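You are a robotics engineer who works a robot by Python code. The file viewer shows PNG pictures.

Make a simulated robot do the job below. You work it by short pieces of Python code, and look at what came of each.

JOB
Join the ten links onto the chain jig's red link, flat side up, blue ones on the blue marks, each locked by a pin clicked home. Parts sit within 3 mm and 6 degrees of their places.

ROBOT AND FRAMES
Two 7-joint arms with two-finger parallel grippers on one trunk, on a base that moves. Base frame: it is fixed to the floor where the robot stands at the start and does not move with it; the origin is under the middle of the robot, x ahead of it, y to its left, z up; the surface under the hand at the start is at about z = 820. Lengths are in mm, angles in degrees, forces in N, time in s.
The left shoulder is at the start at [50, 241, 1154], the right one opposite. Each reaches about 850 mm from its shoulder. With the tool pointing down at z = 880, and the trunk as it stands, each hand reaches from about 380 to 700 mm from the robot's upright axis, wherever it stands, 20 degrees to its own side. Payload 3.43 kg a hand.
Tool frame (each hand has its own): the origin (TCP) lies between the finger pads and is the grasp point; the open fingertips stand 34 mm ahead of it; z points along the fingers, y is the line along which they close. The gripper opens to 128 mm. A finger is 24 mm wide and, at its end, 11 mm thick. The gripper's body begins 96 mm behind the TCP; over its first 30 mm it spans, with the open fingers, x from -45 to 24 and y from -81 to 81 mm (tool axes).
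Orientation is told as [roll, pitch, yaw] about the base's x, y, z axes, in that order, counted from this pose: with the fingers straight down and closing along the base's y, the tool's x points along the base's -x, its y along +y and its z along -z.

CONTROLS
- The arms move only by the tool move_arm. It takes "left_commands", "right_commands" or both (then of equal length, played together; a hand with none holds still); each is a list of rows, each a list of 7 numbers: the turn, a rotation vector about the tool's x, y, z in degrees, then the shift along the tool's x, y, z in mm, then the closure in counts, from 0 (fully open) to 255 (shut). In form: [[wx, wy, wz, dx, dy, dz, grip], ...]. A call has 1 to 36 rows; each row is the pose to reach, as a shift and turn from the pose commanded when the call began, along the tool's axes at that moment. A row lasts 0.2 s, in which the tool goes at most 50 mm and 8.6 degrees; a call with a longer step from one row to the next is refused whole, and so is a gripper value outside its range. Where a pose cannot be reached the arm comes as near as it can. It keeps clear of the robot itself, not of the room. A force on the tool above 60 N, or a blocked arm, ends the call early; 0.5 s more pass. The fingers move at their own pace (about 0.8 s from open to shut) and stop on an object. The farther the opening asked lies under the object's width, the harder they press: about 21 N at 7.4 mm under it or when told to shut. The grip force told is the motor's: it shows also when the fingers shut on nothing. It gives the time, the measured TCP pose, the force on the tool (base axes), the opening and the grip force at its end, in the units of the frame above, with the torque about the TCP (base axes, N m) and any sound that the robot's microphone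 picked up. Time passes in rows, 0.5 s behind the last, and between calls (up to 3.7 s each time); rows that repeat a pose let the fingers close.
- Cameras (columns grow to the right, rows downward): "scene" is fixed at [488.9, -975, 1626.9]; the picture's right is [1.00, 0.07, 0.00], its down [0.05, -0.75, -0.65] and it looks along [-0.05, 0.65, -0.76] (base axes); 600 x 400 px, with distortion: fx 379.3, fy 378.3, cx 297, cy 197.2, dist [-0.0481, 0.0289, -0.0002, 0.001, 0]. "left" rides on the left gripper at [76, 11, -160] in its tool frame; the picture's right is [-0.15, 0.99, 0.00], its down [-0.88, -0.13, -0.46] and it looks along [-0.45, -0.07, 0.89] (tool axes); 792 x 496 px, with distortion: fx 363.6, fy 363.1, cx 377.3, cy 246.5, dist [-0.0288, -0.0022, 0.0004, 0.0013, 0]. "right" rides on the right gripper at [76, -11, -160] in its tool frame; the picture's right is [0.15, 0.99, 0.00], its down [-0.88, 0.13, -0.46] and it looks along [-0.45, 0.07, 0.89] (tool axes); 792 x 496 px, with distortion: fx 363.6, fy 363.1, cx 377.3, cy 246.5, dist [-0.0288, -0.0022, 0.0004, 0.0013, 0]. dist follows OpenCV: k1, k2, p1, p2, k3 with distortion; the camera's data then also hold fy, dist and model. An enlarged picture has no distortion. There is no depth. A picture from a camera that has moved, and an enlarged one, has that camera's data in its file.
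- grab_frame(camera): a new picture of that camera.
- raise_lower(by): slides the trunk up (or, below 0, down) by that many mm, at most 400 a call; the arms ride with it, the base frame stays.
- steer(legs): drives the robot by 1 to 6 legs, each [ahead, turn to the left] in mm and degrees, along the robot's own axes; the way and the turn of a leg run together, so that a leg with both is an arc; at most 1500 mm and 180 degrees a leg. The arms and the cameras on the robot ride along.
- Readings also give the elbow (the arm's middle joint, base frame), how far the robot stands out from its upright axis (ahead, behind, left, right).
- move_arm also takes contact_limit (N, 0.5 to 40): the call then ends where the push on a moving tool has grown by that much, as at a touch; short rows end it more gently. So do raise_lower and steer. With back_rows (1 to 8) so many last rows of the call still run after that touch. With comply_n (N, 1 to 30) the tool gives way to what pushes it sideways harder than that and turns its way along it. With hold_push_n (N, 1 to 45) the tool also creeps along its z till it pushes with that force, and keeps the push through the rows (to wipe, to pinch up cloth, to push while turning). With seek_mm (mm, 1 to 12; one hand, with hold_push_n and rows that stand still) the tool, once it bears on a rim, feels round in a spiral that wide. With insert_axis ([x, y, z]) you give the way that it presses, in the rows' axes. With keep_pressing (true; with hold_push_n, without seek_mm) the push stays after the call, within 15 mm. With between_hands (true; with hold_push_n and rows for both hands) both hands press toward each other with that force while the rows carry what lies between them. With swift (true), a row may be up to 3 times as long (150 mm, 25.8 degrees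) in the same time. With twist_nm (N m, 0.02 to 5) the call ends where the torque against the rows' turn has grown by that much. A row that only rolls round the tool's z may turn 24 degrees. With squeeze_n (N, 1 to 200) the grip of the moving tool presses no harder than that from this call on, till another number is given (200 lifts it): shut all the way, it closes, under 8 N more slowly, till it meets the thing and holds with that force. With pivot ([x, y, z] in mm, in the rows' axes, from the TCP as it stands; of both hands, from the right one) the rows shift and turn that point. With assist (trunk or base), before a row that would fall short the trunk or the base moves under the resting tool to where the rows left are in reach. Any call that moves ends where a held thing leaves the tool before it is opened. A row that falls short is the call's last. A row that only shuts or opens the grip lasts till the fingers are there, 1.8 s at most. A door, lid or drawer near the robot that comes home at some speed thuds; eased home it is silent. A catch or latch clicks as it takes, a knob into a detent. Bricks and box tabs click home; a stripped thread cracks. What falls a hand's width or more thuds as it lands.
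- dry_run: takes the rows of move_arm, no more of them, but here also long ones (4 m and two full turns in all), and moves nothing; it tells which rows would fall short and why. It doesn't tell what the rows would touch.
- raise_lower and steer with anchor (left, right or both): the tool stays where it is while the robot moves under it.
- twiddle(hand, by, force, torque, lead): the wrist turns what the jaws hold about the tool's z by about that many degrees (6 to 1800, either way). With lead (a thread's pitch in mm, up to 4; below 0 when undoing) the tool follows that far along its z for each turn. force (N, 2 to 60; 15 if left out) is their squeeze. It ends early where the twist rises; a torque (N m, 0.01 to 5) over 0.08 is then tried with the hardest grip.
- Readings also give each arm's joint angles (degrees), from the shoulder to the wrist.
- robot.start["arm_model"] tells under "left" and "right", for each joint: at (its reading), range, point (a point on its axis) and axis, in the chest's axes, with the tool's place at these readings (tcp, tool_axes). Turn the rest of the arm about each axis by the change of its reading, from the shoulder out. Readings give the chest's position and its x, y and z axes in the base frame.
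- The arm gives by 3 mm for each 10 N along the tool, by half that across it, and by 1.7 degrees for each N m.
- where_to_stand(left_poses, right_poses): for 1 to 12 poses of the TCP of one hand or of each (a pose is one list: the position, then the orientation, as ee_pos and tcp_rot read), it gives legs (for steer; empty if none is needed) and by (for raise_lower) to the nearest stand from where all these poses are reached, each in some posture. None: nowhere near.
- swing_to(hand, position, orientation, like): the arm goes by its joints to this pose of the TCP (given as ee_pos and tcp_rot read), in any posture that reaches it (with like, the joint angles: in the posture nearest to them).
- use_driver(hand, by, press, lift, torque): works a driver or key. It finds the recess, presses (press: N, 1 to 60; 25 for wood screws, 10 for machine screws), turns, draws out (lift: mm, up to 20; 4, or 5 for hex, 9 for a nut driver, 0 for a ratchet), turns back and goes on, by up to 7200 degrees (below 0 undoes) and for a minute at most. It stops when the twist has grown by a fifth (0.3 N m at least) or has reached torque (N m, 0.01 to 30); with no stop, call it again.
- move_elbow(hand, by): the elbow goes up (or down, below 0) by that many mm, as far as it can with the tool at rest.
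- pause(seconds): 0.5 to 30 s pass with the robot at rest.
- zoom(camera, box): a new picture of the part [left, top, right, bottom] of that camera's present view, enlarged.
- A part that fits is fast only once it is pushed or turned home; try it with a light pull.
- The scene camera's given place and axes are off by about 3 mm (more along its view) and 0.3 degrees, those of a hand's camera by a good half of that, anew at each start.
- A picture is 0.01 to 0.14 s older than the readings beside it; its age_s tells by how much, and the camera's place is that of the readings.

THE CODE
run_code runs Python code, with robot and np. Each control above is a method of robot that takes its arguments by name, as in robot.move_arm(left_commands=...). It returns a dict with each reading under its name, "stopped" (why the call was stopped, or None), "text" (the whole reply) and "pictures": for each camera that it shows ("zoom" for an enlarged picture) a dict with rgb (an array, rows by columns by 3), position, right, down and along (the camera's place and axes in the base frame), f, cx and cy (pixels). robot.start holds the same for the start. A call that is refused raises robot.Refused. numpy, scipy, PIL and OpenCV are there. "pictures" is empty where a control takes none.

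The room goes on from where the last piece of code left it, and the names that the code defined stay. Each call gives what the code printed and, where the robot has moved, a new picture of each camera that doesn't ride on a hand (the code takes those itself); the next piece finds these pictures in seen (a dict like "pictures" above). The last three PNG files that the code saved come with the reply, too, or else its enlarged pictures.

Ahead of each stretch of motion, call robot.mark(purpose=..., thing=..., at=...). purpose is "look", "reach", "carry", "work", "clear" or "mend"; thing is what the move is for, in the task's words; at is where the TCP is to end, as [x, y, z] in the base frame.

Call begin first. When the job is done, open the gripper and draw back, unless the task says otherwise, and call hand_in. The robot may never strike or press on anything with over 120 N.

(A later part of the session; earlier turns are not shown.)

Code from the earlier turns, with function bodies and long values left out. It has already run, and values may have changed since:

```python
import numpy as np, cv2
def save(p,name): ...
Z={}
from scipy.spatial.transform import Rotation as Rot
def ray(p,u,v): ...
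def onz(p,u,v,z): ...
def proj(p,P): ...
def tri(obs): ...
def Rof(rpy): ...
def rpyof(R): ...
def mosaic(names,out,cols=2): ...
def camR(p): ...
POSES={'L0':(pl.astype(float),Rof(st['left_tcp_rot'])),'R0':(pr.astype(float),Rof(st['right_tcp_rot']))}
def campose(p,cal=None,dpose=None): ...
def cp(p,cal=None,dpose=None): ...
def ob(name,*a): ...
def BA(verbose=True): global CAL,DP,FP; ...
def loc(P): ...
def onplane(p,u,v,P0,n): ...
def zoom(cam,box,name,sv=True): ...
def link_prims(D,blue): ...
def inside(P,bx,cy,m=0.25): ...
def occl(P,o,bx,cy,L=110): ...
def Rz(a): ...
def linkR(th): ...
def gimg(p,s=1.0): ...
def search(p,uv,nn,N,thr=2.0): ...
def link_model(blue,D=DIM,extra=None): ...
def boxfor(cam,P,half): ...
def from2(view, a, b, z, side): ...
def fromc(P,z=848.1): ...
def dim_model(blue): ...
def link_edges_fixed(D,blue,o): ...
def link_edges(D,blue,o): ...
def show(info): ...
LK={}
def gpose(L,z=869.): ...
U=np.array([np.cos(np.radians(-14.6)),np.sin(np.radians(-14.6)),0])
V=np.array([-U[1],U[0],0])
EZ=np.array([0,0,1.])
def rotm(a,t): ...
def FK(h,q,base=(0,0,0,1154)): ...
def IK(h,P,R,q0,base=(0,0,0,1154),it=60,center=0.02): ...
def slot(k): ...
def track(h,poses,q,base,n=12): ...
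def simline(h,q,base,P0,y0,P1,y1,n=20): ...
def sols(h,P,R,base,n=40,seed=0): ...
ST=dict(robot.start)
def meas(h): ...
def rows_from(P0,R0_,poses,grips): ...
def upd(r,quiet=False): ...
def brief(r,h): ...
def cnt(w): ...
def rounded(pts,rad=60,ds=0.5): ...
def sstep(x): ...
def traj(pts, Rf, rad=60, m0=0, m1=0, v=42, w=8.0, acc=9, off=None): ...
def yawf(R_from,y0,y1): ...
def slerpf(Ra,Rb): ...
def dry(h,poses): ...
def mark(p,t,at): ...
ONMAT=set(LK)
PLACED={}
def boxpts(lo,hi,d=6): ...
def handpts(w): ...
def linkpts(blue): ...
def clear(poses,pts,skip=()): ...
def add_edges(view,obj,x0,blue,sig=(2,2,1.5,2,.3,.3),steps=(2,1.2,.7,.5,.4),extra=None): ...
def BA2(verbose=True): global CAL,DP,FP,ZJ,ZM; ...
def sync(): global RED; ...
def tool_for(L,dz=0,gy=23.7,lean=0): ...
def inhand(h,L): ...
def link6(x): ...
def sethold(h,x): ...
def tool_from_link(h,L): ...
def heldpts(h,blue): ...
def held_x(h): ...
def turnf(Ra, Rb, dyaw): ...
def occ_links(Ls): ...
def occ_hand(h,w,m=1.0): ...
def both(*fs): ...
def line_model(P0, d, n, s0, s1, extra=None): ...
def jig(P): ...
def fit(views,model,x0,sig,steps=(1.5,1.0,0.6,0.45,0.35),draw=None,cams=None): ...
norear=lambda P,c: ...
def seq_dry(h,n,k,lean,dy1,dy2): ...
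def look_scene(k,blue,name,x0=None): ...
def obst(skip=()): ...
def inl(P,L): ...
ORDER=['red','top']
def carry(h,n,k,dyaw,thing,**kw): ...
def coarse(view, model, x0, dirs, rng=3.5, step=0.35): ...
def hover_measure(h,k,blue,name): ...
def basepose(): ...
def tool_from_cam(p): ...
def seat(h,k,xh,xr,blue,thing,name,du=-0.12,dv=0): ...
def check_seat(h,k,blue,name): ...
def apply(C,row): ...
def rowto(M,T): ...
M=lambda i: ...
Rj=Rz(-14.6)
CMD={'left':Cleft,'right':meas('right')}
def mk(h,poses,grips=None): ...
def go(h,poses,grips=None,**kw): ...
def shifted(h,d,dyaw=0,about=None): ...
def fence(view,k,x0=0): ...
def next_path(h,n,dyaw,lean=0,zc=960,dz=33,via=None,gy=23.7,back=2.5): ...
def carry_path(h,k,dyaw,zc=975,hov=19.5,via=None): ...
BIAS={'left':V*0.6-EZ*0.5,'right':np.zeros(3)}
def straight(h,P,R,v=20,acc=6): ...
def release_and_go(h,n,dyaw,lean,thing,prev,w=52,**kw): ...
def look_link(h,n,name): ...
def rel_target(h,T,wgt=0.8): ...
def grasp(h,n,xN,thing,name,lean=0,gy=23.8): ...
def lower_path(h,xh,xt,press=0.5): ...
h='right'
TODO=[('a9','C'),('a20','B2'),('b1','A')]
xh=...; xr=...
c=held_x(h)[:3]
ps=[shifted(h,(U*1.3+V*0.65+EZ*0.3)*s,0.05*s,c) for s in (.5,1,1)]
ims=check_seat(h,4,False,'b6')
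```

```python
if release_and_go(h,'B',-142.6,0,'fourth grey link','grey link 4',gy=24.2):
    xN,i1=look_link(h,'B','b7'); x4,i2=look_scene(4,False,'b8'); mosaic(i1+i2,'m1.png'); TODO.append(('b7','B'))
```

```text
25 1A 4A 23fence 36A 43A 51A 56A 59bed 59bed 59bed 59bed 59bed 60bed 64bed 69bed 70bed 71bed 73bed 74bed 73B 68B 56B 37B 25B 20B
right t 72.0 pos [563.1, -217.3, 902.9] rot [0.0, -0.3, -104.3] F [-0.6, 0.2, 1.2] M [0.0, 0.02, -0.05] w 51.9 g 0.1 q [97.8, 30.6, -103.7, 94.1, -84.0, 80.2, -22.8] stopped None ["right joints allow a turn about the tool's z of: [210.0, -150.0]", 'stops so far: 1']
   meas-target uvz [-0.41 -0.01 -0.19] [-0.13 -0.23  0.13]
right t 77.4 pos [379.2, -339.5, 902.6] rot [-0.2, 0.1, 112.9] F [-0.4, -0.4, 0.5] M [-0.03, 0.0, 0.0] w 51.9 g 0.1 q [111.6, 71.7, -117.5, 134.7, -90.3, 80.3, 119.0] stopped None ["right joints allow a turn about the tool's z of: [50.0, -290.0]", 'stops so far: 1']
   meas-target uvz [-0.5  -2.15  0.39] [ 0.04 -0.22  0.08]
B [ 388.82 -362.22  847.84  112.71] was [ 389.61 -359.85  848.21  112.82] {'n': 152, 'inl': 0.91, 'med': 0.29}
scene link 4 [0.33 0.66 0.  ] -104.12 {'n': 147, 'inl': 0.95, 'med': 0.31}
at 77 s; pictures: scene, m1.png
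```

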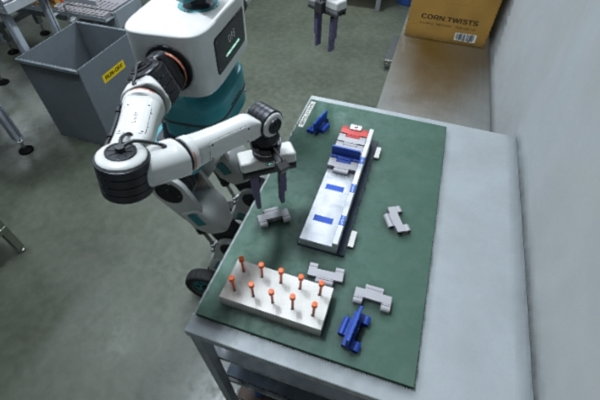

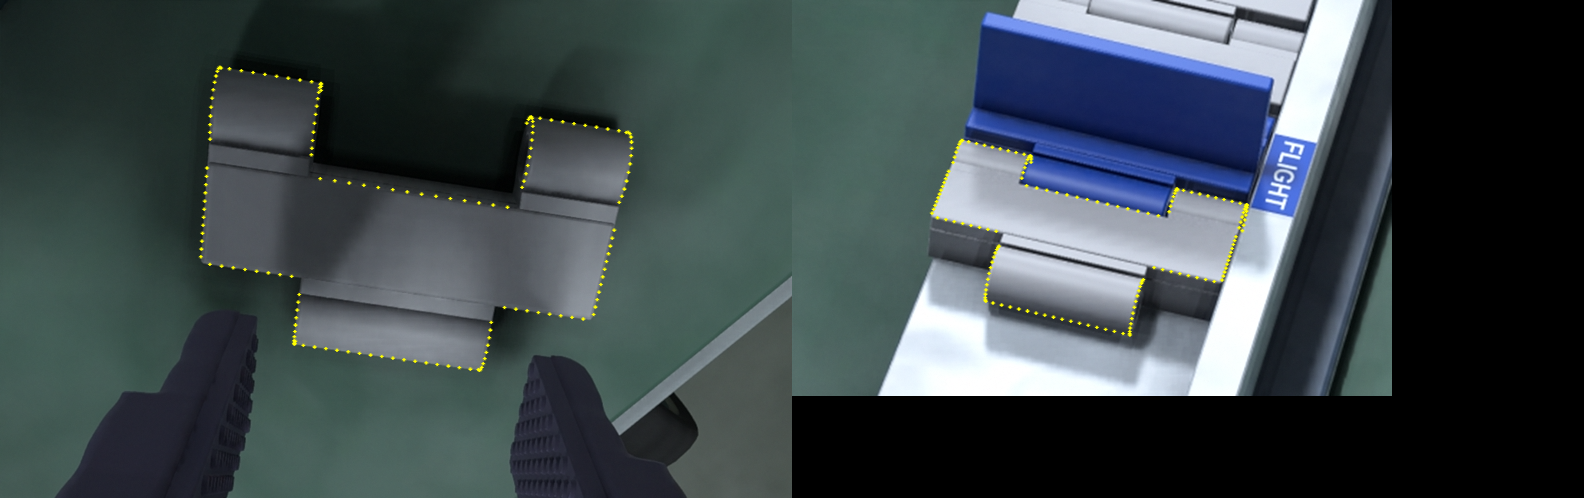

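```python
def rel_target(h,T,wgt=1.0):
    m=meas(h); return T[0]+wgt*(CMD[h][0]-m[0]),T[1]
def settle(s=1.0):
    r=robot.pause(seconds=s); upd(r,True); brief(r,h); print('   meas-cmd',(Rj.T@(meas(h)[0]-CMD[h][0])).round(2)); return r
PLACED['A']=x4; BIAS['right']=-U*0.6
ok,i0=grasp(h,'B',xN,'fourth grey link','b9',gy=24.0)
if ok and carry(h,'B',5,142.7,'grey link 5'):
    xh,xr,ims=hover_measure(h,5,False,'b10'); print(fence('b10',5))
    settle(1.0)
    xh,xr,ims=hover_measure(h,5,False,'b11'); print(fence('b11',5)); mosaic(i0+ims,'m1.png')
```

```text
right t 79.6 pos [379.3, -338.7, 868.5] rot [-0.1, 0.1, 112.6] F [0.8, 0.6, 0.7] M [-0.04, -0.01, -0.03] w 40.6 g 20.6 q [106.5, 71.0, -119.6, 133.8, -96.1, 76.1, 120.2] stopped None ["right joints allow a turn about the tool's z of: [50.0, -290.0]", 'stops so far: 1']
   meas-target uvz [-1.1  -0.88 -0.08] [-0.02 -0.14 -0.11]
gripped [ 388.93 -360.95  847.14  112.93] [24.21 -0.3  21.4 ] {'n': 136, 'inl': 0.82, 'med': 0.31}
26 3mat 13mat 30mat 43bed 48bed 54bed 60bed 65bed 68bed 70bed 71bed 71bed 71bed 71bed 71bed 71fence 67fence 64fence 61fence 58fence 53A 48A 35fence 18fence 8fence 4fence
right t 85.3 pos [553.4, -254.7, 923.1] rot [0.2, 0.0, -105.1] F [0.7, -0.7, -0.4] M [0.0, 0.0, -0.02] w 40.6 g 21.1 q [101.5, 37.2, -104.7, 97.6, -82.0, 81.0, -25.7] stopped None ["right joints allow a turn about the tool's z of: [200.0, -140.0]", 'stops so far: 1']
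   meas-target uvz [-0.02  1.1  -0.12] [-0.1  -0.3  -0.17]
held [ 0.69  1.04 19.04] [255.23   0.53   0.24] {'n': 139, 'inl': 0.96, 'med': 0.27} inhand [24.19 -0.37 21.69]
prev [ 0.21 -0.27 -0.38] -104.39 {'n': 116, 'inl': 0.91, 'med': 0.48}
(array([-0.06078016,  0.00111466]), {'n': 60, 'inl': 1.0, 'med': 0.03})
right t 86.3 pos [553.5, -254.6, 923.1] rot [0.2, 0.0, -105.1] F [-0.6, -0.2, -0.4] M [-0.03, 0.0, 0.01] w 40.6 g 21.2 q [101.5, 37.2, -104.7, 97.6, -82.0, 81.1, -25.7] stopped None ['stops so far: 1']
   meas-cmd [ 0.05  1.22 -0.12]
held [ 0.77  1.15 19.05] [255.23   0.51   0.25] {'n': 139, 'inl': 0.96, 'med': 0.27} inhand [24.18 -0.37 21.68]
prev [ 0.24 -0.22 -0.34] -104.4 {'n': 116, 'inl': 0.9, 'med': 0.43}
(array([-0.01454532,  0.00163351]), {'n': 60, 'inl': 1.0, 'med': 0.02})
at 86 s; pictures: scene, m1.png
```

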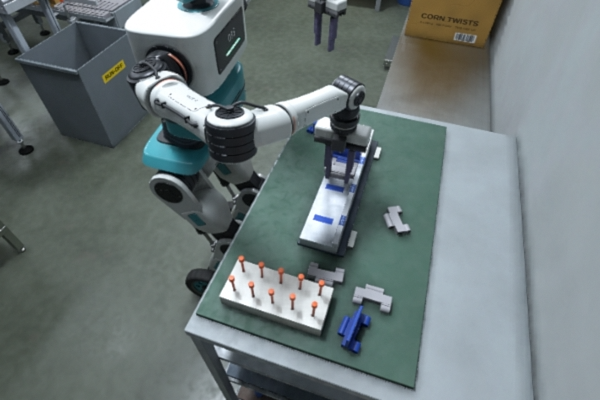

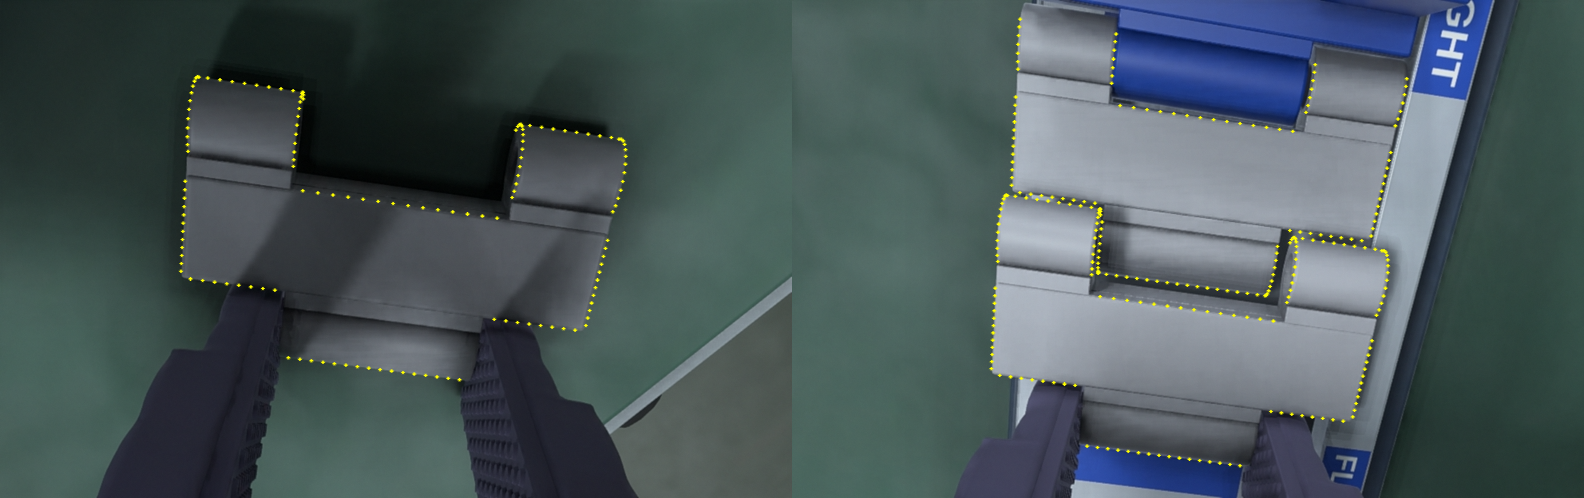

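```python
def seat(h,k,xh,xr,blue,thing,name,du=-0.2,dv=0,late=(0.6,0.4)):
    xt=xr[:3]-V*(38.1-dv)+U*du; xt[2]=0.5*xr[2]+0.5*882.0
    ps=lower_path(h,xh,xt); ps=[(P+(U*late[0]+V*late[1])*s,R) for (P,R),s in zip(ps,[0,0,.15,.7,1,1,1])]; print(np.round(mk(h,ps)[-1],2))
    mark('carry',thing,ps[-1][0]); r=go(h,ps,contact_limit=8)
    return check_seat(h,k,blue,name)
ims=seat(h,5,xh,xr,False,'grey link 5','b12',du=-0.3,dv=-0.15,late=(0.7,0.55)); print(fence('b12',5)); mosaic(ims,'m1.png',1)
PLACED['B']=slot(5); ORDER.append('B')
print(seq_dry(h,'B1',6,0,76.7,-76.7))
```

```text
[  0.12   0.25  -0.15  -1.1    0.02  20.01 255.  ]
right t 87.9 pos [553.6, -256.5, 904.4] rot [-0.1, 0.3, -104.8] F [0.4, -1.1, 0.7] M [-0.03, -0.03, -0.02] w 40.6 g 21.4 q [99.4, 37.4, -105.4, 97.4, -83.5, 79.3, -26.3] stopped None ["right joints allow a turn about the tool's z of: [200.0, -140.0]", 'stops so far: 1']
   meas-target uvz [0.65 0.48 1.19] [-0.05 -0.12 -0.02]
seated: link-prev [-0.16 -0.47  0.41] [255.44   0.39  -0.1 ] -104.37 [ 1.08 -0.54  0.3 ] {'n': 97, 'inl': 0.96, 'med': 0.29} {'n': 115, 'inl': 0.97, 'med': 0.34}
(array([ 1.3335003, -0.0478701]), {'n': 60, 'inl': 1.0, 'med': 0.05})
(13, 'every row is in reach')
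at 88 s; pictures: scene, m1.png
```

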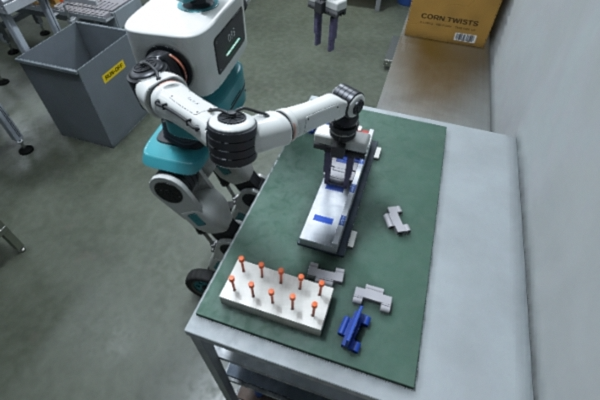

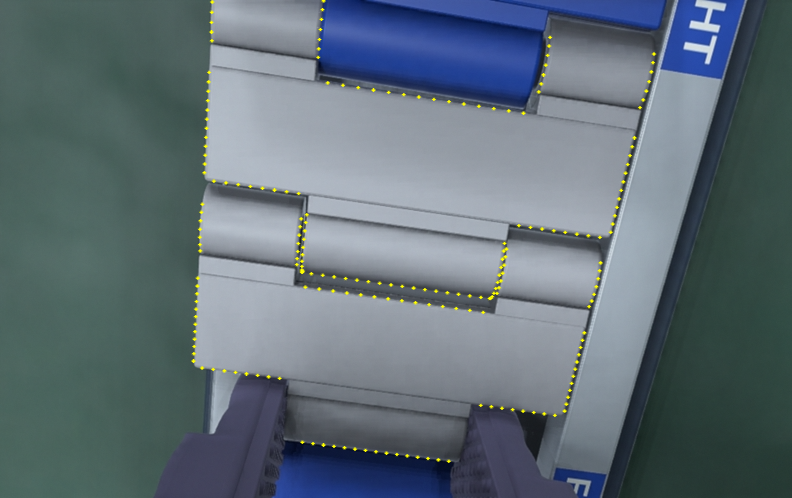

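```python
if release_and_go(h,'B1',76.7,0,'second blue link','grey link 5',gy=24.2,zc=978):
    xN,i1=look_link(h,'B1','b13'); x5,i2=look_scene(5,False,'b14'); mosaic(i1+i2,'m1.png'); TODO.append(('b13','B1'))
```

```text
17 3B 6fence 26fence 51B 51B2 31B2 30B2 33B2 38B2 50B2 55clamp 59clamp 54B1 29B1 11B1 10B1 10B1
right t 88.9 pos [553.2, -256.4, 903.5] rot [-0.2, 0.3, -104.7] F [0.5, 0.4, 0.0] M [0.03, -0.02, 0.02] w 51.7 g 0.1 q [99.3, 37.4, -105.4, 97.4, -83.5, 79.3, -26.3] stopped None ["right joints allow a turn about the tool's z of: [200.0, -140.0]", 'stops so far: 1']
   meas-target uvz [0.24 0.47 0.29] [-0.05 -0.02  0.08]
right t 92.6 pos [524.6, 14.2, 900.5] rot [0.0, 0.0, -27.9] F [0.2, -0.1, -0.3] M [0.0, -0.03, 0.02] w 51.7 g 0.0 q [95.7, -3.5, -99.8, 82.4, -83.0, 80.8, -76.6] stopped None ["right joints allow a turn about the tool's z of: [250.0, -90.0]", 'stops so far: 1']
   meas-target uvz [ 2.5   0.09 -1.71] [-0.    0.   -0.05]
B1 [501.73  26.1  846.96 -27.94] was [500.76  26.05 848.21 -27.85] {'n': 192, 'inl': 0.94, 'med': 0.63}
scene link 5 [0.17 0.2  0.  ] -104.26 {'n': 153, 'inl': 0.89, 'med': 0.32}
at 93 s; pictures: scene, m1.png
```

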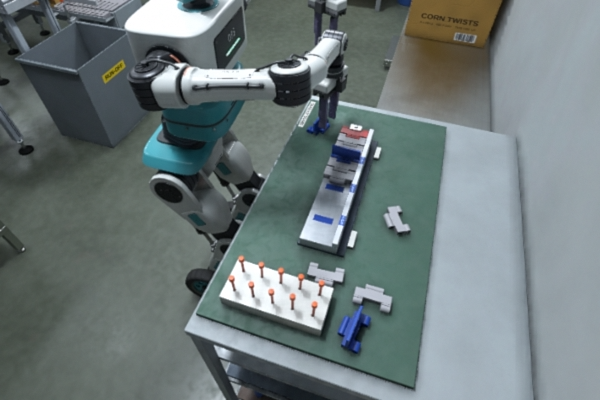

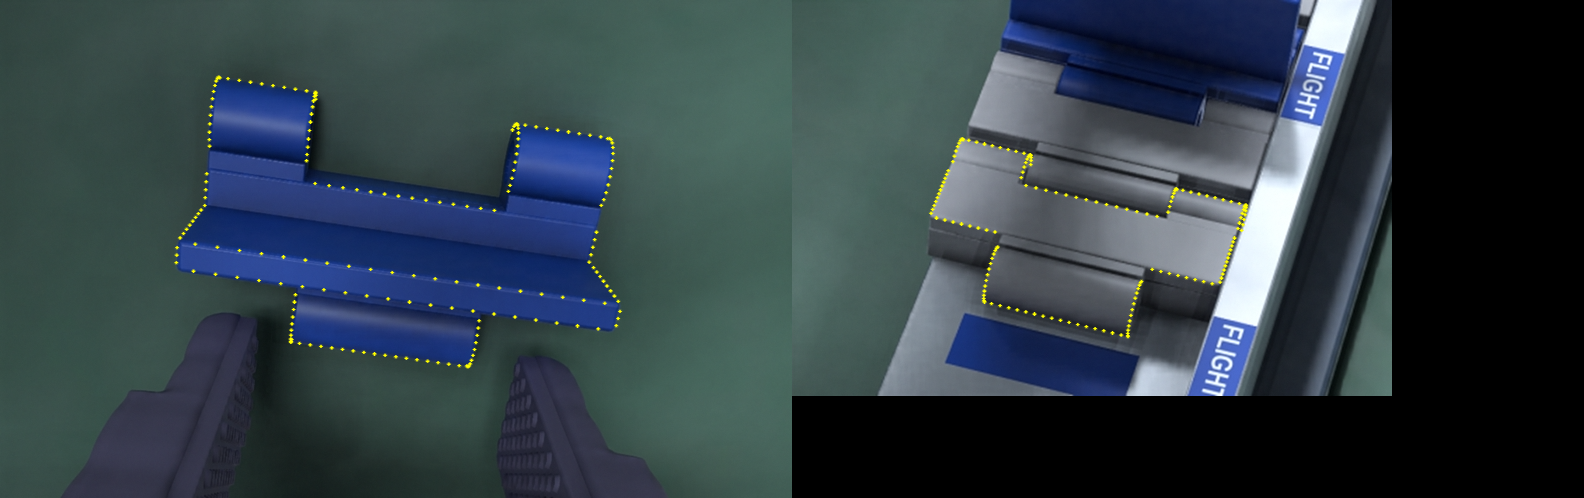

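```python
PLACED['B']=x5; BIAS['right']=np.zeros(3)+V*0.5
ok,i0=grasp(h,'B1',xN,'second blue link','b15',gy=24.9)
if ok and carry(h,'B1',6,-76.7,'blue link 6',zc=985):
    xh,xr,ims=hover_measure(h,6,True,'b16'); print(fence('b16',6)); mosaic(i0+ims,'m1.png')
```

```text
right t 95.0 pos [520.5, 14.2, 870.0] rot [0.0, -0.1, -28.1] F [0.2, -0.1, 0.1] M [0.02, -0.03, -0.01] w 40.9 g 21.6 q [92.8, -3.8, -102.2, 82.5, -85.6, 78.1, -75.9] stopped None ["right joints allow a turn about the tool's z of: [250.0, -90.0]", 'stops so far: 1']
   meas-target uvz [-0.56 -0.94 -0.24] [-0.02 -0.1  -0.16]
gripped [499.54  25.39 847.14 -28.46] [23.8  -0.   22.82] {'n': 173, 'inl': 0.93, 'med': 0.43}
19 3mat 14mat 30mat 50red 56red 65red 65clamp 63B2 48B2 35B2 32B2 32B2 34B2 57B2 54fence 35fence 18fence 8fence 4fence
right t 99.1 pos [543.2, -291.9, 925.1] rot [-0.1, -0.1, -104.2] F [-0.9, 0.0, 0.0] M [-0.01, 0.01, -0.01] w 40.9 g 20.7 q [102.2, 43.1, -105.0, 99.5, -82.2, 82.3, -30.6] stopped None ["right joints allow a turn about the tool's z of: [200.0, -140.0]", 'stops so far: 1']
   meas-target uvz [0.13 0.64 0.38] [-0.    0.1   0.04]
held [-0.01  0.13 19.73] [255.41  -1.05  -0.1 ] {'n': 171, 'inl': 0.93, 'med': 0.43} inhand [23.79 -0.09 22.96]
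prev [ 0.48 -0.64 -0.1 ] -104.49 {'n': 119, 'inl': 0.9, 'med': 0.33}
(array([0.3644284, 0.0381664]), {'n': 60, 'inl': 1.0, 'med': 0.07})
at 99 s; pictures: scene, m1.png
```

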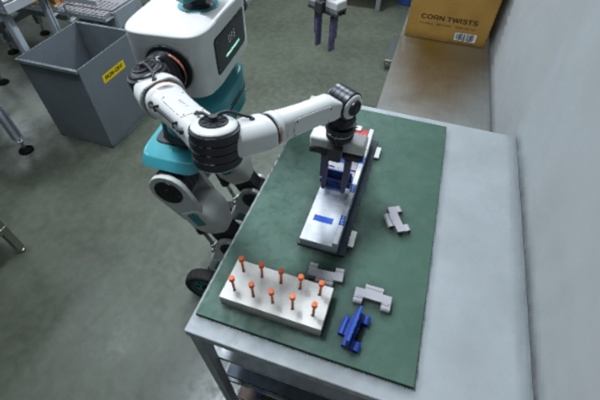

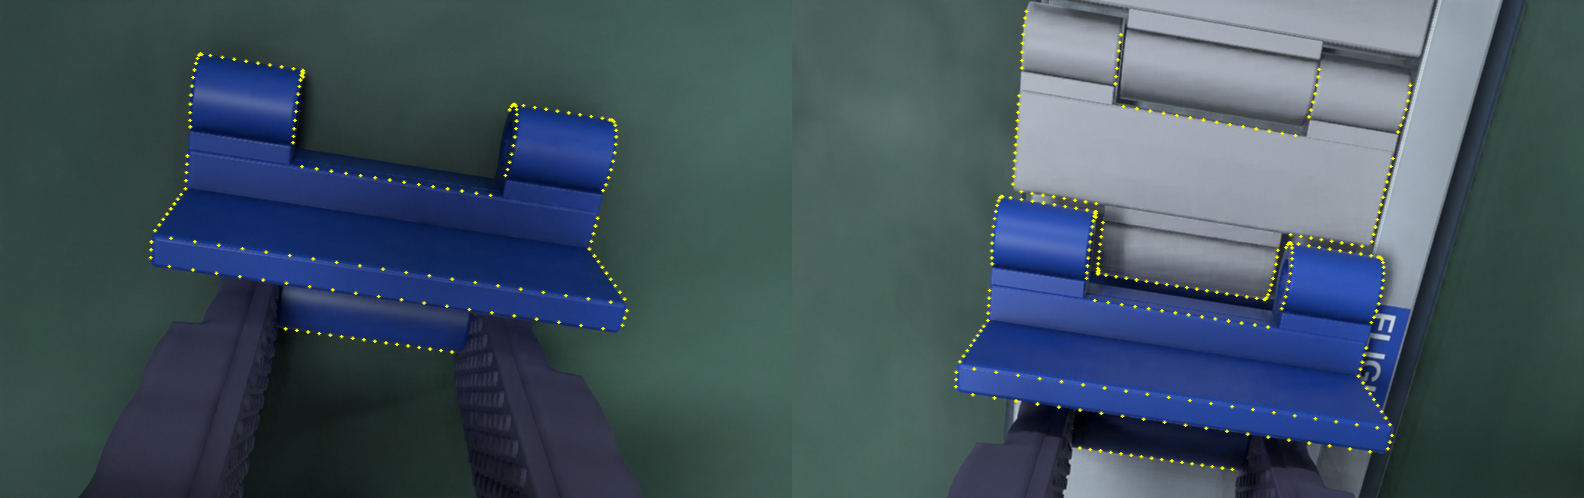

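```python
ims=seat(h,6,xh,xr,True,'blue link 6','b17',du=-0.2,dv=0.0,late=(0.55,0.75)); print(fence('b17',6)); mosaic(ims,'m1.png',1)
PLACED['B1']=slot(6); ORDER.append('B1')
print(seq_dry(h,'D',7,0,-61.5,61.5))
```

```text
[ -0.05  -0.53   0.01   0.22   0.82  20.24 255.  ]
right t 100.7 pos [543.0, -291.8, 905.6] rot [0.2, -0.6, -104.2] F [-0.1, -0.2, 2.4] M [0.11, 0.05, -0.05] w 40.9 g 20.6 q [100.2, 42.7, -105.9, 99.4, -84.4, 80.4, -30.1] stopped None ["right joints allow a turn about the tool's z of: [200.0, -140.0]", 'stops so far: 1']
   meas-target uvz [-0.91  0.5   1.12] [ 0.03 -0.15  0.05]
seated: link-prev [0.43 0.59 0.32] [255.27  -0.18   0.24] -104.54 [-0.06 -0.04  0.34] {'n': 129, 'inl': 0.89, 'med': 0.52} {'n': 114, 'inl': 0.82, 'med': 0.3}
(array([-0.36477773, -0.00967344]), {'n': 60, 'inl': 1.0, 'med': 0.08})
(13, 'every row is in reach')
at 101 s; pictures: scene, m1.png
```

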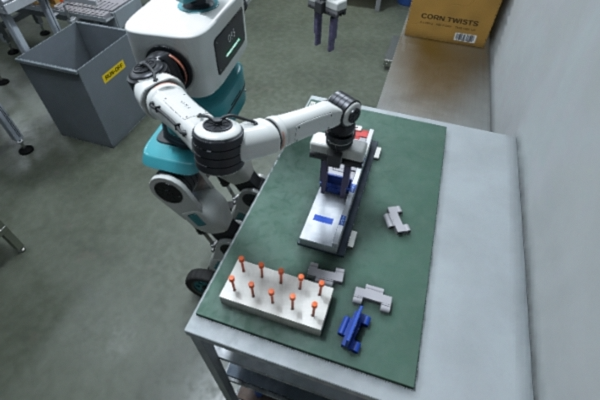

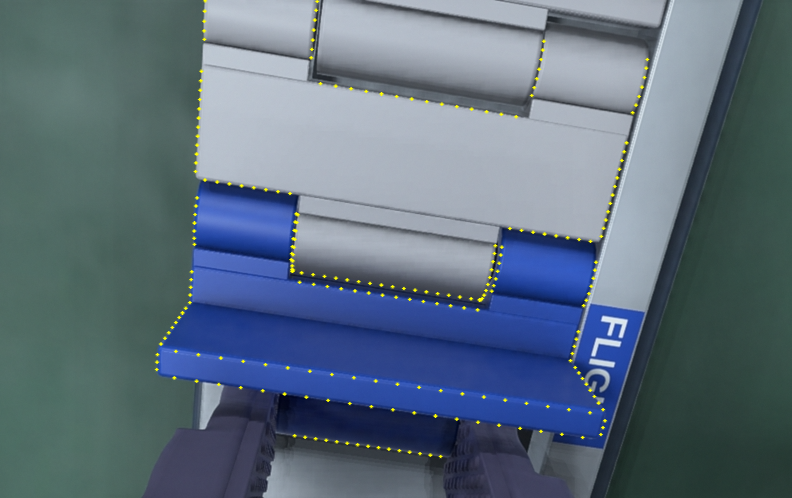

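```python
if release_and_go(h,'D',-61.5,0,'fifth grey link','blue link 6',gy=24.2,zc=965,back=5):
    xN,i1=look_link(h,'D','b18'); x6,i2=look_scene(6,True,'b19'); mosaic(i1+i2,'m1.png'); TODO.append(('b18','D'))
```

```text
15 2B1 5fence 13B1 16B1 19B1 19B1 18B1 27B1 39B1 53B1 66fence 56D 37D 25D 20D
right t 101.5 pos [543.0, -292.0, 903.4] rot [0.1, -0.5, -104.2] F [0.4, -0.5, 0.2] M [-0.01, -0.02, -0.03] w 51.8 g 0.1 q [100.0, 42.8, -106.0, 99.4, -84.4, 80.2, -30.2] stopped None ["right joints allow a turn about the tool's z of: [200.0, -140.0]", 'stops so far: 1']
   meas-target uvz [-0.86  0.31 -1.08] [ 0.13 -0.05  0.05]
right t 104.8 pos [687.7, -354.3, 902.2] rot [0.0, -0.2, -166.1] F [-0.1, 0.2, 0.1] M [-0.01, 0.02, 0.0] w 51.8 g 0.1 q [94.3, 22.5, -105.4, 46.3, -77.5, 83.0, -0.7] stopped None ["right joints allow a turn about the tool's z of: [170.0, -170.0]", 'stops so far: 1']
   meas-target uvz [-0.04  0.18 -0.01] [-0.1   0.18  0.01]
D [ 711.73 -349.22  847.54 -166.1 ] was [ 711.18 -348.68  848.21 -166.11] {'n': 160, 'inl': 0.97, 'med': 0.22}
scene link 6 [0.6  0.79 0.  ] -104.45 {'n': 162, 'inl': 0.92, 'med': 0.55}
at 105 s; pictures: scene, m1.png
```

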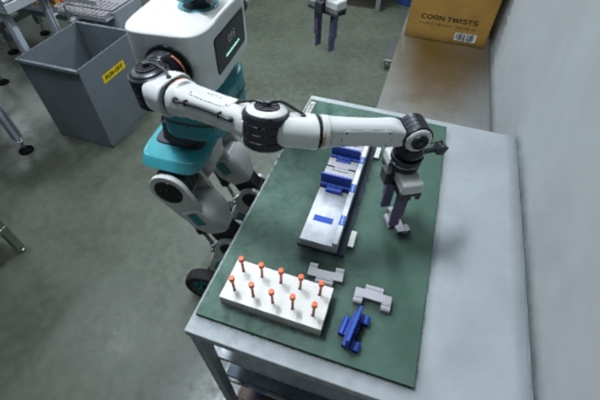

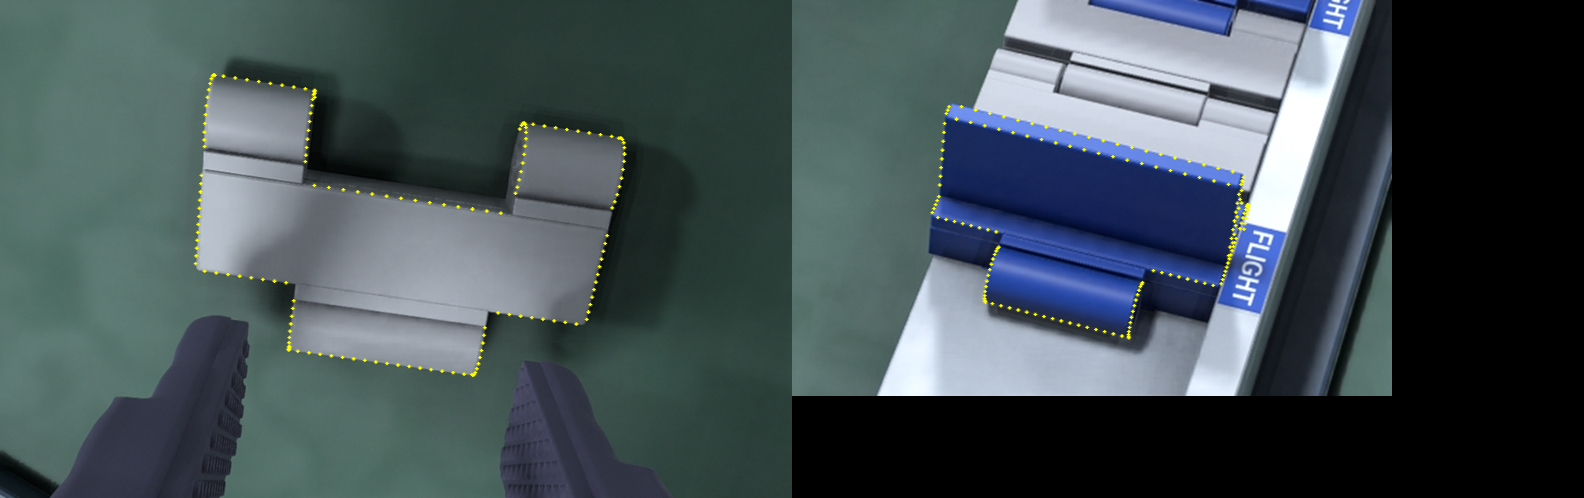

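```python
PLACED['B1']=x6; BIAS['right']=V*0.6
ok,i0=grasp(h,'D',xN,'fifth grey link','b20',gy=24.1)
if ok and carry(h,'D',7,61.5,'grey link 7',zc=978):
    xh,xr,ims=hover_measure(h,7,False,'b21'); print(fence('b21',7)); mosaic(i0+ims,'m1.png')
```

```text
right t 107.1 pos [688.2, -354.6, 868.6] rot [0.0, -0.1, -166.3] F [-0.3, 0.1, -0.7] M [0.02, 0.02, -0.01] w 41.0 g 20.2 q [90.9, 21.8, -105.7, 44.8, -78.3, 79.9, -1.3] stopped None ["right joints allow a turn about the tool's z of: [170.0, -170.0]", 'stops so far: 1']
   meas-target uvz [-0.28  0.54 -0.23] [-0.05  0.09 -0.2 ]
gripped [ 711.66 -348.68  847.36 -166.4 ] [24.24 -0.2  21.2 ] {'n': 141, 'inl': 0.99, 'med': 0.26}
16 3mat 14mat 31mat 53mat 73fence 70fence 61B1 45B1 31B1 27B1 25B1 21B1 10B1 10B1 8fence 4fence
right t 110.7 pos [533.5, -330.1, 923.2] rot [-0.3, 0.0, -104.7] F [-0.2, 0.0, -0.7] M [-0.01, 0.01, 0.01] w 41.0 g 21.1 q [101.8, 48.9, -105.4, 100.4, -83.4, 82.4, -34.9] stopped None ["right joints allow a turn about the tool's z of: [210.0, -130.0]", 'stops so far: 1']
   meas-target uvz [ 0.29 -0.13  0.09] [ 0.1  0.3 -0.2]
held [ 0.24 -0.73 19.24] [255.26  -0.98  -0.35] {'n': 141, 'inl': 0.97, 'med': 0.29} inhand [24.2  -0.21 21.59]
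prev [ 0.32 -0.18  0.16] -104.62 {'n': 172, 'inl': 0.9, 'med': 0.42}
(array([ 0.71822681, -0.18304118]), {'n': 60, 'inl': 1.0, 'med': 0.12})
at 111 s; pictures: scene, m1.png
```

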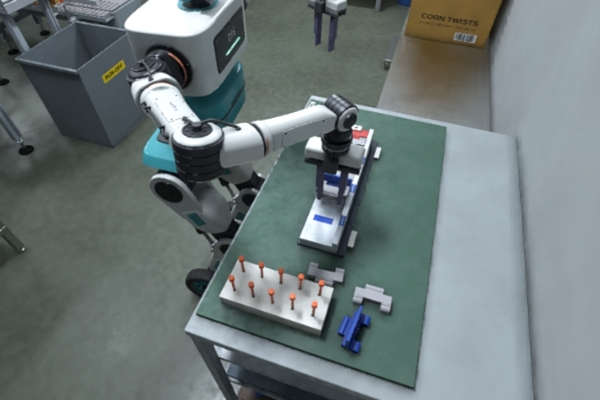

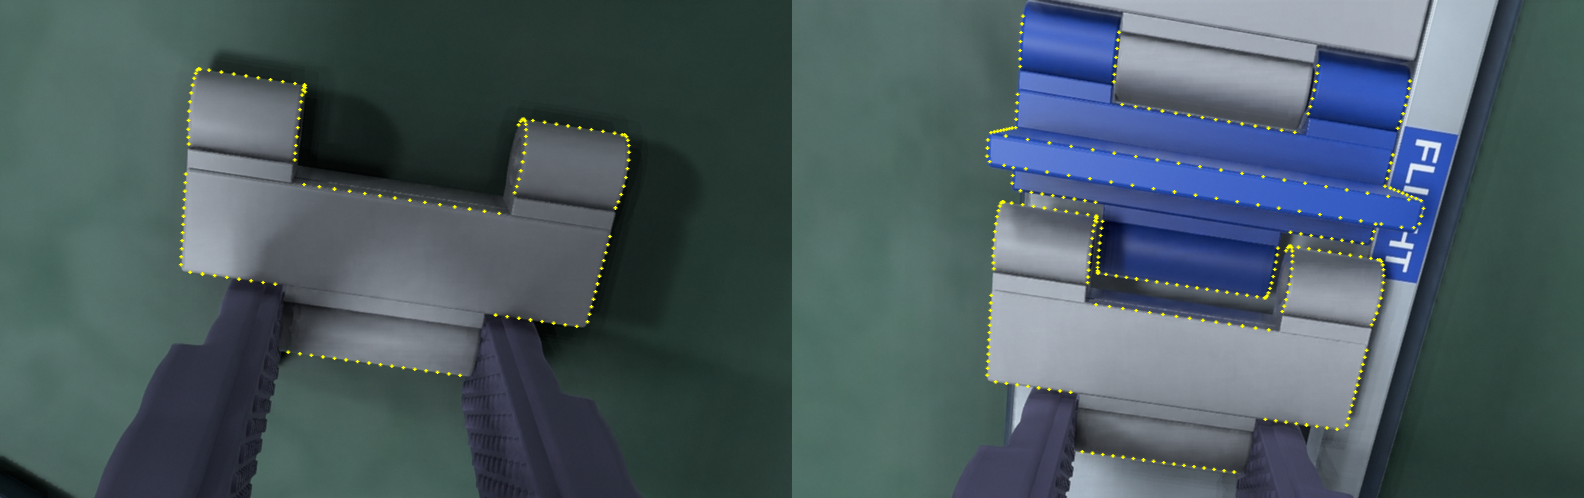

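```python
ims=seat(h,7,xh,xr,False,'grey link 7','b22',du=-0.05,dv=-0.25,late=(0.4,0.0)); print(fence('b22',7)); mosaic(ims,'m1.png',1)
PLACED['D']=slot(7); ORDER.append('D')
for lean in (0,6):
    print(lean,seq_dry(h,'F',8,lean,-180,180))
```

```text
[ -0.17  -0.49  -0.12   0.52   0.41  19.64 255.  ]
right t 112.5 pos [534.4, -329.3, 903.4] rot [0.0, -0.3, -104.5] F [-1.8, 1.7, 2.5] M [0.12, 0.01, 0.03] w 41.0 g 20.2 q [99.7, 48.6, -106.2, 100.5, -85.3, 80.5, -34.4] stopped None ["right joints allow a turn about the tool's z of: [210.0, -130.0]", 'stops so far: 1']
   meas-target uvz [ 0.55  0.39 -0.07] [ 0.29  0.17 -0.13]
seated: link-prev [-0.22  0.02 -0.91] [255.39   0.73  -0.1 ] -104.69 [ 0.83  0.02 -1.03] {'n': 97, 'inl': 0.95, 'med': 0.3} {'n': 167, 'inl': 0.92, 'med': 0.42}
(array([ 0.7996758 , -0.11147769]), {'n': 60, 'inl': 1.0, 'med': 0.1})
0 (17, 'right hand would fall short: row 9, 10, 11, 12, 13 (row 9: joint 7 at its end (1 is at the shoulder); short by 13.0 mm and 93.0 degrees; another posture of the arm reaches the last pose; with assist the robot looks for a place from which the rows are in reach)')
6 (17, 'right hand would fall short: row 9, 10, 11, 12, 13 (row 9: joint 7 at its end (1 is at the shoulder); short by 14.0 mm and 94.0 degrees; another posture of the arm reaches the last pose; with assist the robot looks for a place from which the rows are in reach)')
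at 113 s; pictures: scene, m1.png
```

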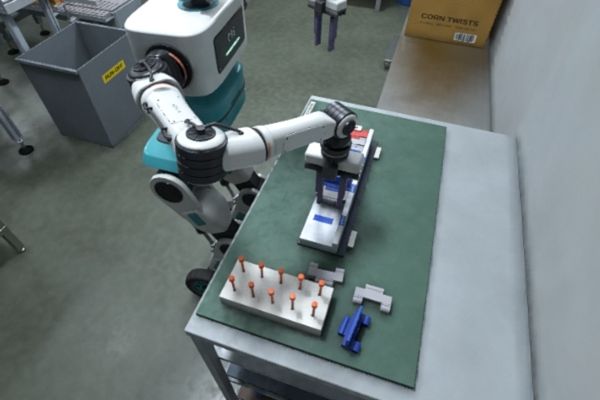

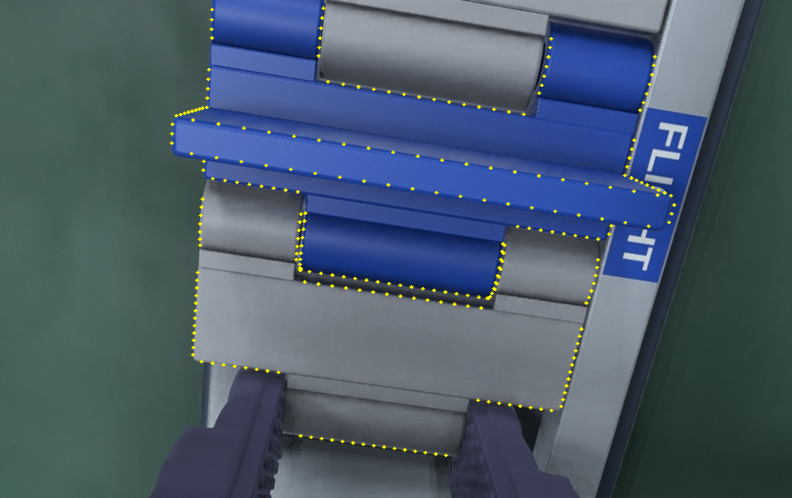

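```python
def rows_from(P0,R0_,poses,grips):
    out=[];prev=np.zeros(3)
    for (P,R),g in zip(poses,grips):
        rv=np.degrees(Rot.from_matrix(R0_.T@R).as_rotvec()); a=np.linalg.norm(rv)
        if a>90:
            alt=rv*(a-360)/a
            if np.linalg.norm(alt-prev)<np.linalg.norm(rv-prev): rv=alt
        prev=rv; out.append(list(map(float,np.concatenate([rv,R0_.T@(P-P0)])))+[int(round(g))])
    return out
for lean in (0,6):
    print(lean,seq_dry(h,'F',8,lean,-180,180))
ps=next_path(h,'F',-180,0,gy=24.2,zc=965); print(len(ps),clear(ps,handpts(52))); print(np.round(mk(h,ps)[-3:],1))
```

```text
0 (17, 'every row is in reach')
6 (17, 'every row is in reach')
29 2D 6fence 25fence 39fence 45fence 47fence 48fence 48fence 48fence 48fence 48fence 48fence 48fence 49fence 51fence 52fence 54fence 55fence 58fence 60fence 63fence 67fence 71fence 77fence 71F 58F 38F 25F 20F
[[   0.9   -0.3  180.2 -185.6  161.7  -14.4  255. ]
 [   0.9   -0.3  180.2 -185.5  161.6   -1.4  255. ]
 [   0.9   -0.3  180.2 -185.4  161.6    3.7  255. ]]
at 113 s; pictures: scene
```

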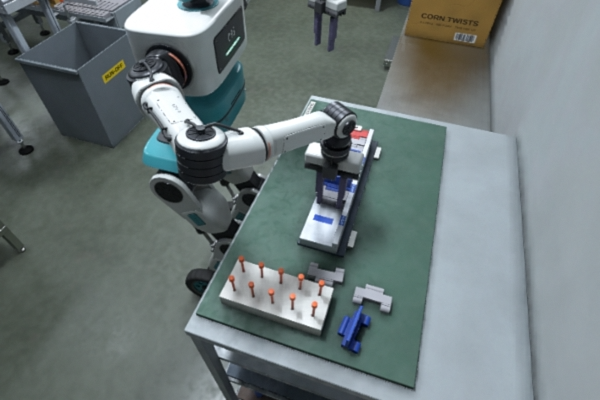

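```python
if release_and_go(h,'F',-180,0,'sixth grey link','grey link 7',gy=24.2,zc=960):
    xN,i1=look_link(h,'F','b23'); x7,i2=look_scene(7,False,'b24'); mosaic(i1+i2,'m1.png'); TODO.append(('b23','F'))
    save(robot.grab_frame(camera=h)['pictures'][h],'full.png')
```

```text
29 2D 6fence 25fence 36fence 41fence 43fence 43fence 43fence 43fence 43fence 43fence 43fence 43fence 44fence 46fence 47fence 49fence 51fence 53fence 55fence 58fence 62fence 66fence 72fence 68F 57F 38F 25F 20F
right t 113.4 pos [534.2, -330.2, 904.0] rot [0.2, -0.8, -104.4] F [0.8, -0.6, 0.0] M [-0.03, 0.01, -0.01] w 52.1 g 0.1 q [99.7, 48.4, -106.3, 100.6, -85.7, 80.6, -34.0] stopped None ["right joints allow a turn about the tool's z of: [210.0, -130.0]", 'stops so far: 1']
   meas-target uvz [ 0.58 -0.54  0.53] [-0.21 -0.03 -0.02]
right t 119.7 pos [644.6, -549.1, 902.7] rot [0.0, -0.1, 75.2] F [-0.1, 0.0, 0.6] M [0.01, -0.01, 0.01] w 52.1 g 0.0 q [92.6, 33.3, -107.8, 28.6, -74.5, 84.2, 89.6] stopped None ["right joints allow a turn about the tool's z of: [80.0, -260.0]", 'stops so far: 1']
   meas-target uvz [0.22 0.29 0.49] [ 0.1  -0.   -0.18]
F [ 638.49 -574.51  848.25   75.34] was [ 638.2  -572.74  848.21   75.38] {'n': 159, 'inl': 0.97, 'med': 0.25}
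scene link 7 [0.54 0.71 0.  ] -104.45 {'n': 57, 'inl': 0.86, 'med': 0.4}
at 120 s; pictures: scene, m1.png, full.png
```

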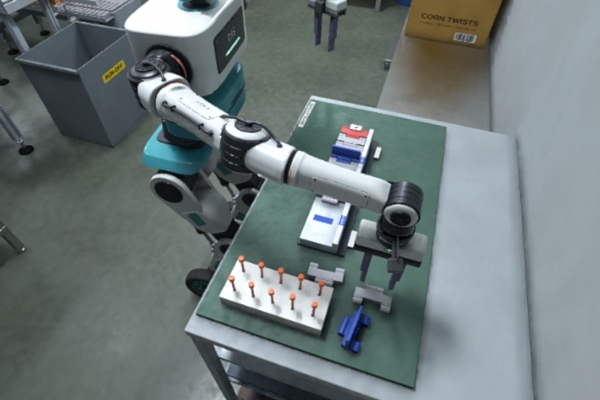

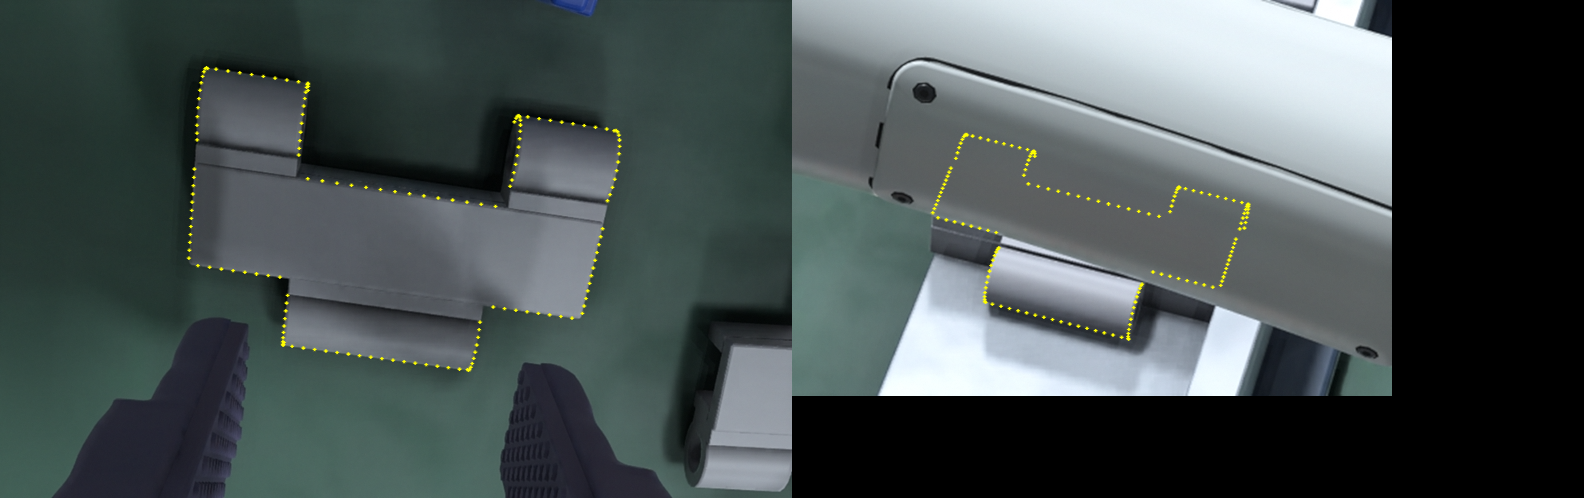

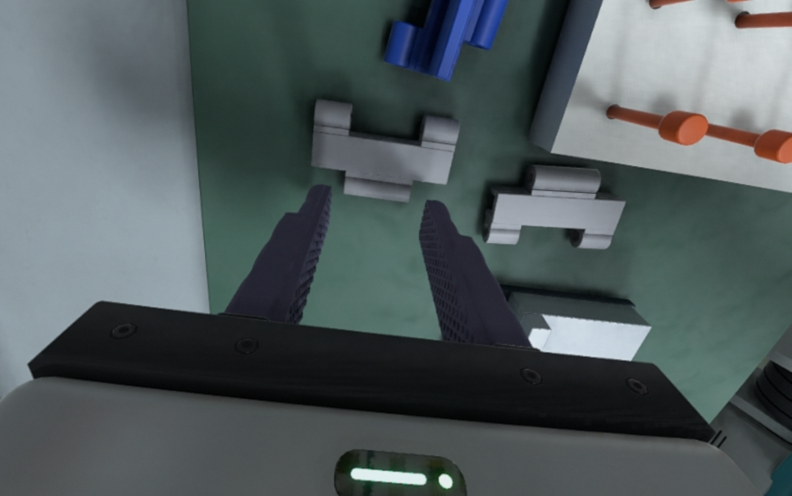

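```python
zoom(h,boxfor(h,LK['E'][:3]+[0,-12,0],50),'bE',False); TODO.append(('bE','E'))
zoom(h,[590,0,792,170],'bP',False)
PLACED['D']=slot(7)
ok,i0=grasp(h,'F',xN,'sixth grey link','b25',gy=24.1)
if ok:
    ONMAT.discard('F'); ps,Pt=carry_path(h,8,180,zc=975); print(len(ps),clear(ps,heldpts(h,False)))
    if len(ps)<=36 and carry(h,'F',8,180,'grey link 8',zc=975):
        xh,xr,ims=hover_measure(h,8,False,'b26'); print(fence('b26',8)); mosaic(i0+ims+[Z['bE']['rgb'],Z['bP']['rgb']],'m1.png')
```

```text
right t 121.9 pos [643.6, -550.8, 869.6] rot [0.0, 0.0, 75.2] F [0.9, -0.8, 0.3] M [0.03, 0.01, -0.01] w 40.7 g 20.7 q [88.8, 32.4, -107.3, 26.4, -74.2, 81.1, 88.3] stopped None ["right joints allow a turn about the tool's z of: [80.0, -260.0]", 'stops so far: 1']
   meas-target uvz [-0.83  0.43  0.91] [-0.    0.   -0.14]
gripped [ 637.8  -573.91  848.28   75.51] [23.83 -0.29 21.32] {'n': 139, 'inl': 0.94, 'med': 0.22}
31 3mat 13mat 19B3 17B3 22B3 31B3 41B3 49B3 56B3 63B3 69B3 76B3 80fence 74fence 69fence 64fence 61fence 59fence 56fence 55fence 55fence 55fence 55fence 55fence 54fence 52fence 48fence 34fence 18fence 8fence 4fence
31 3mat 13mat 19B3 17B3 22B3 31B3 41B3 49B3 56B3 63B3 69B3 76B3 80fence 74fence 69fence 64fence 61fence 59fence 56fence 55fence 55fence 55fence 55fence 55fence 54fence 52fence 48fence 34fence 18fence 8fence 4fence
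right t 128.6 pos [522.6, -364.5, 923.0] rot [0.0, 0.1, -105.0] F [0.4, 0.1, -0.5] M [0.03, 0.01, 0.02] w 40.7 g 20.7 q [102.1, 54.6, -105.5, 101.4, -84.1, 83.2, -39.0] stopped None ["right joints allow a turn about the tool's z of: [210.0, -130.0]", 'stops so far: 1']
   meas-target uvz [-1.51  1.56 -0.18] [ 0.1  -0.   -0.09]
held [-1.53  1.   19.19] [255.33   0.31  -0.04] {'n': 140, 'inl': 0.94, 'med': 0.3} inhand [23.83 -0.34 21.48]
prev [ 0.48  0.45 -0.25] -104.6 {'n': 116, 'inl': 0.91, 'med': 0.45}
(array([ 0.59175204, -0.10660674]), {'n': 60, 'inl': 1.0, 'med': 0.07})
at 129 s; pictures: scene, m1.png
```

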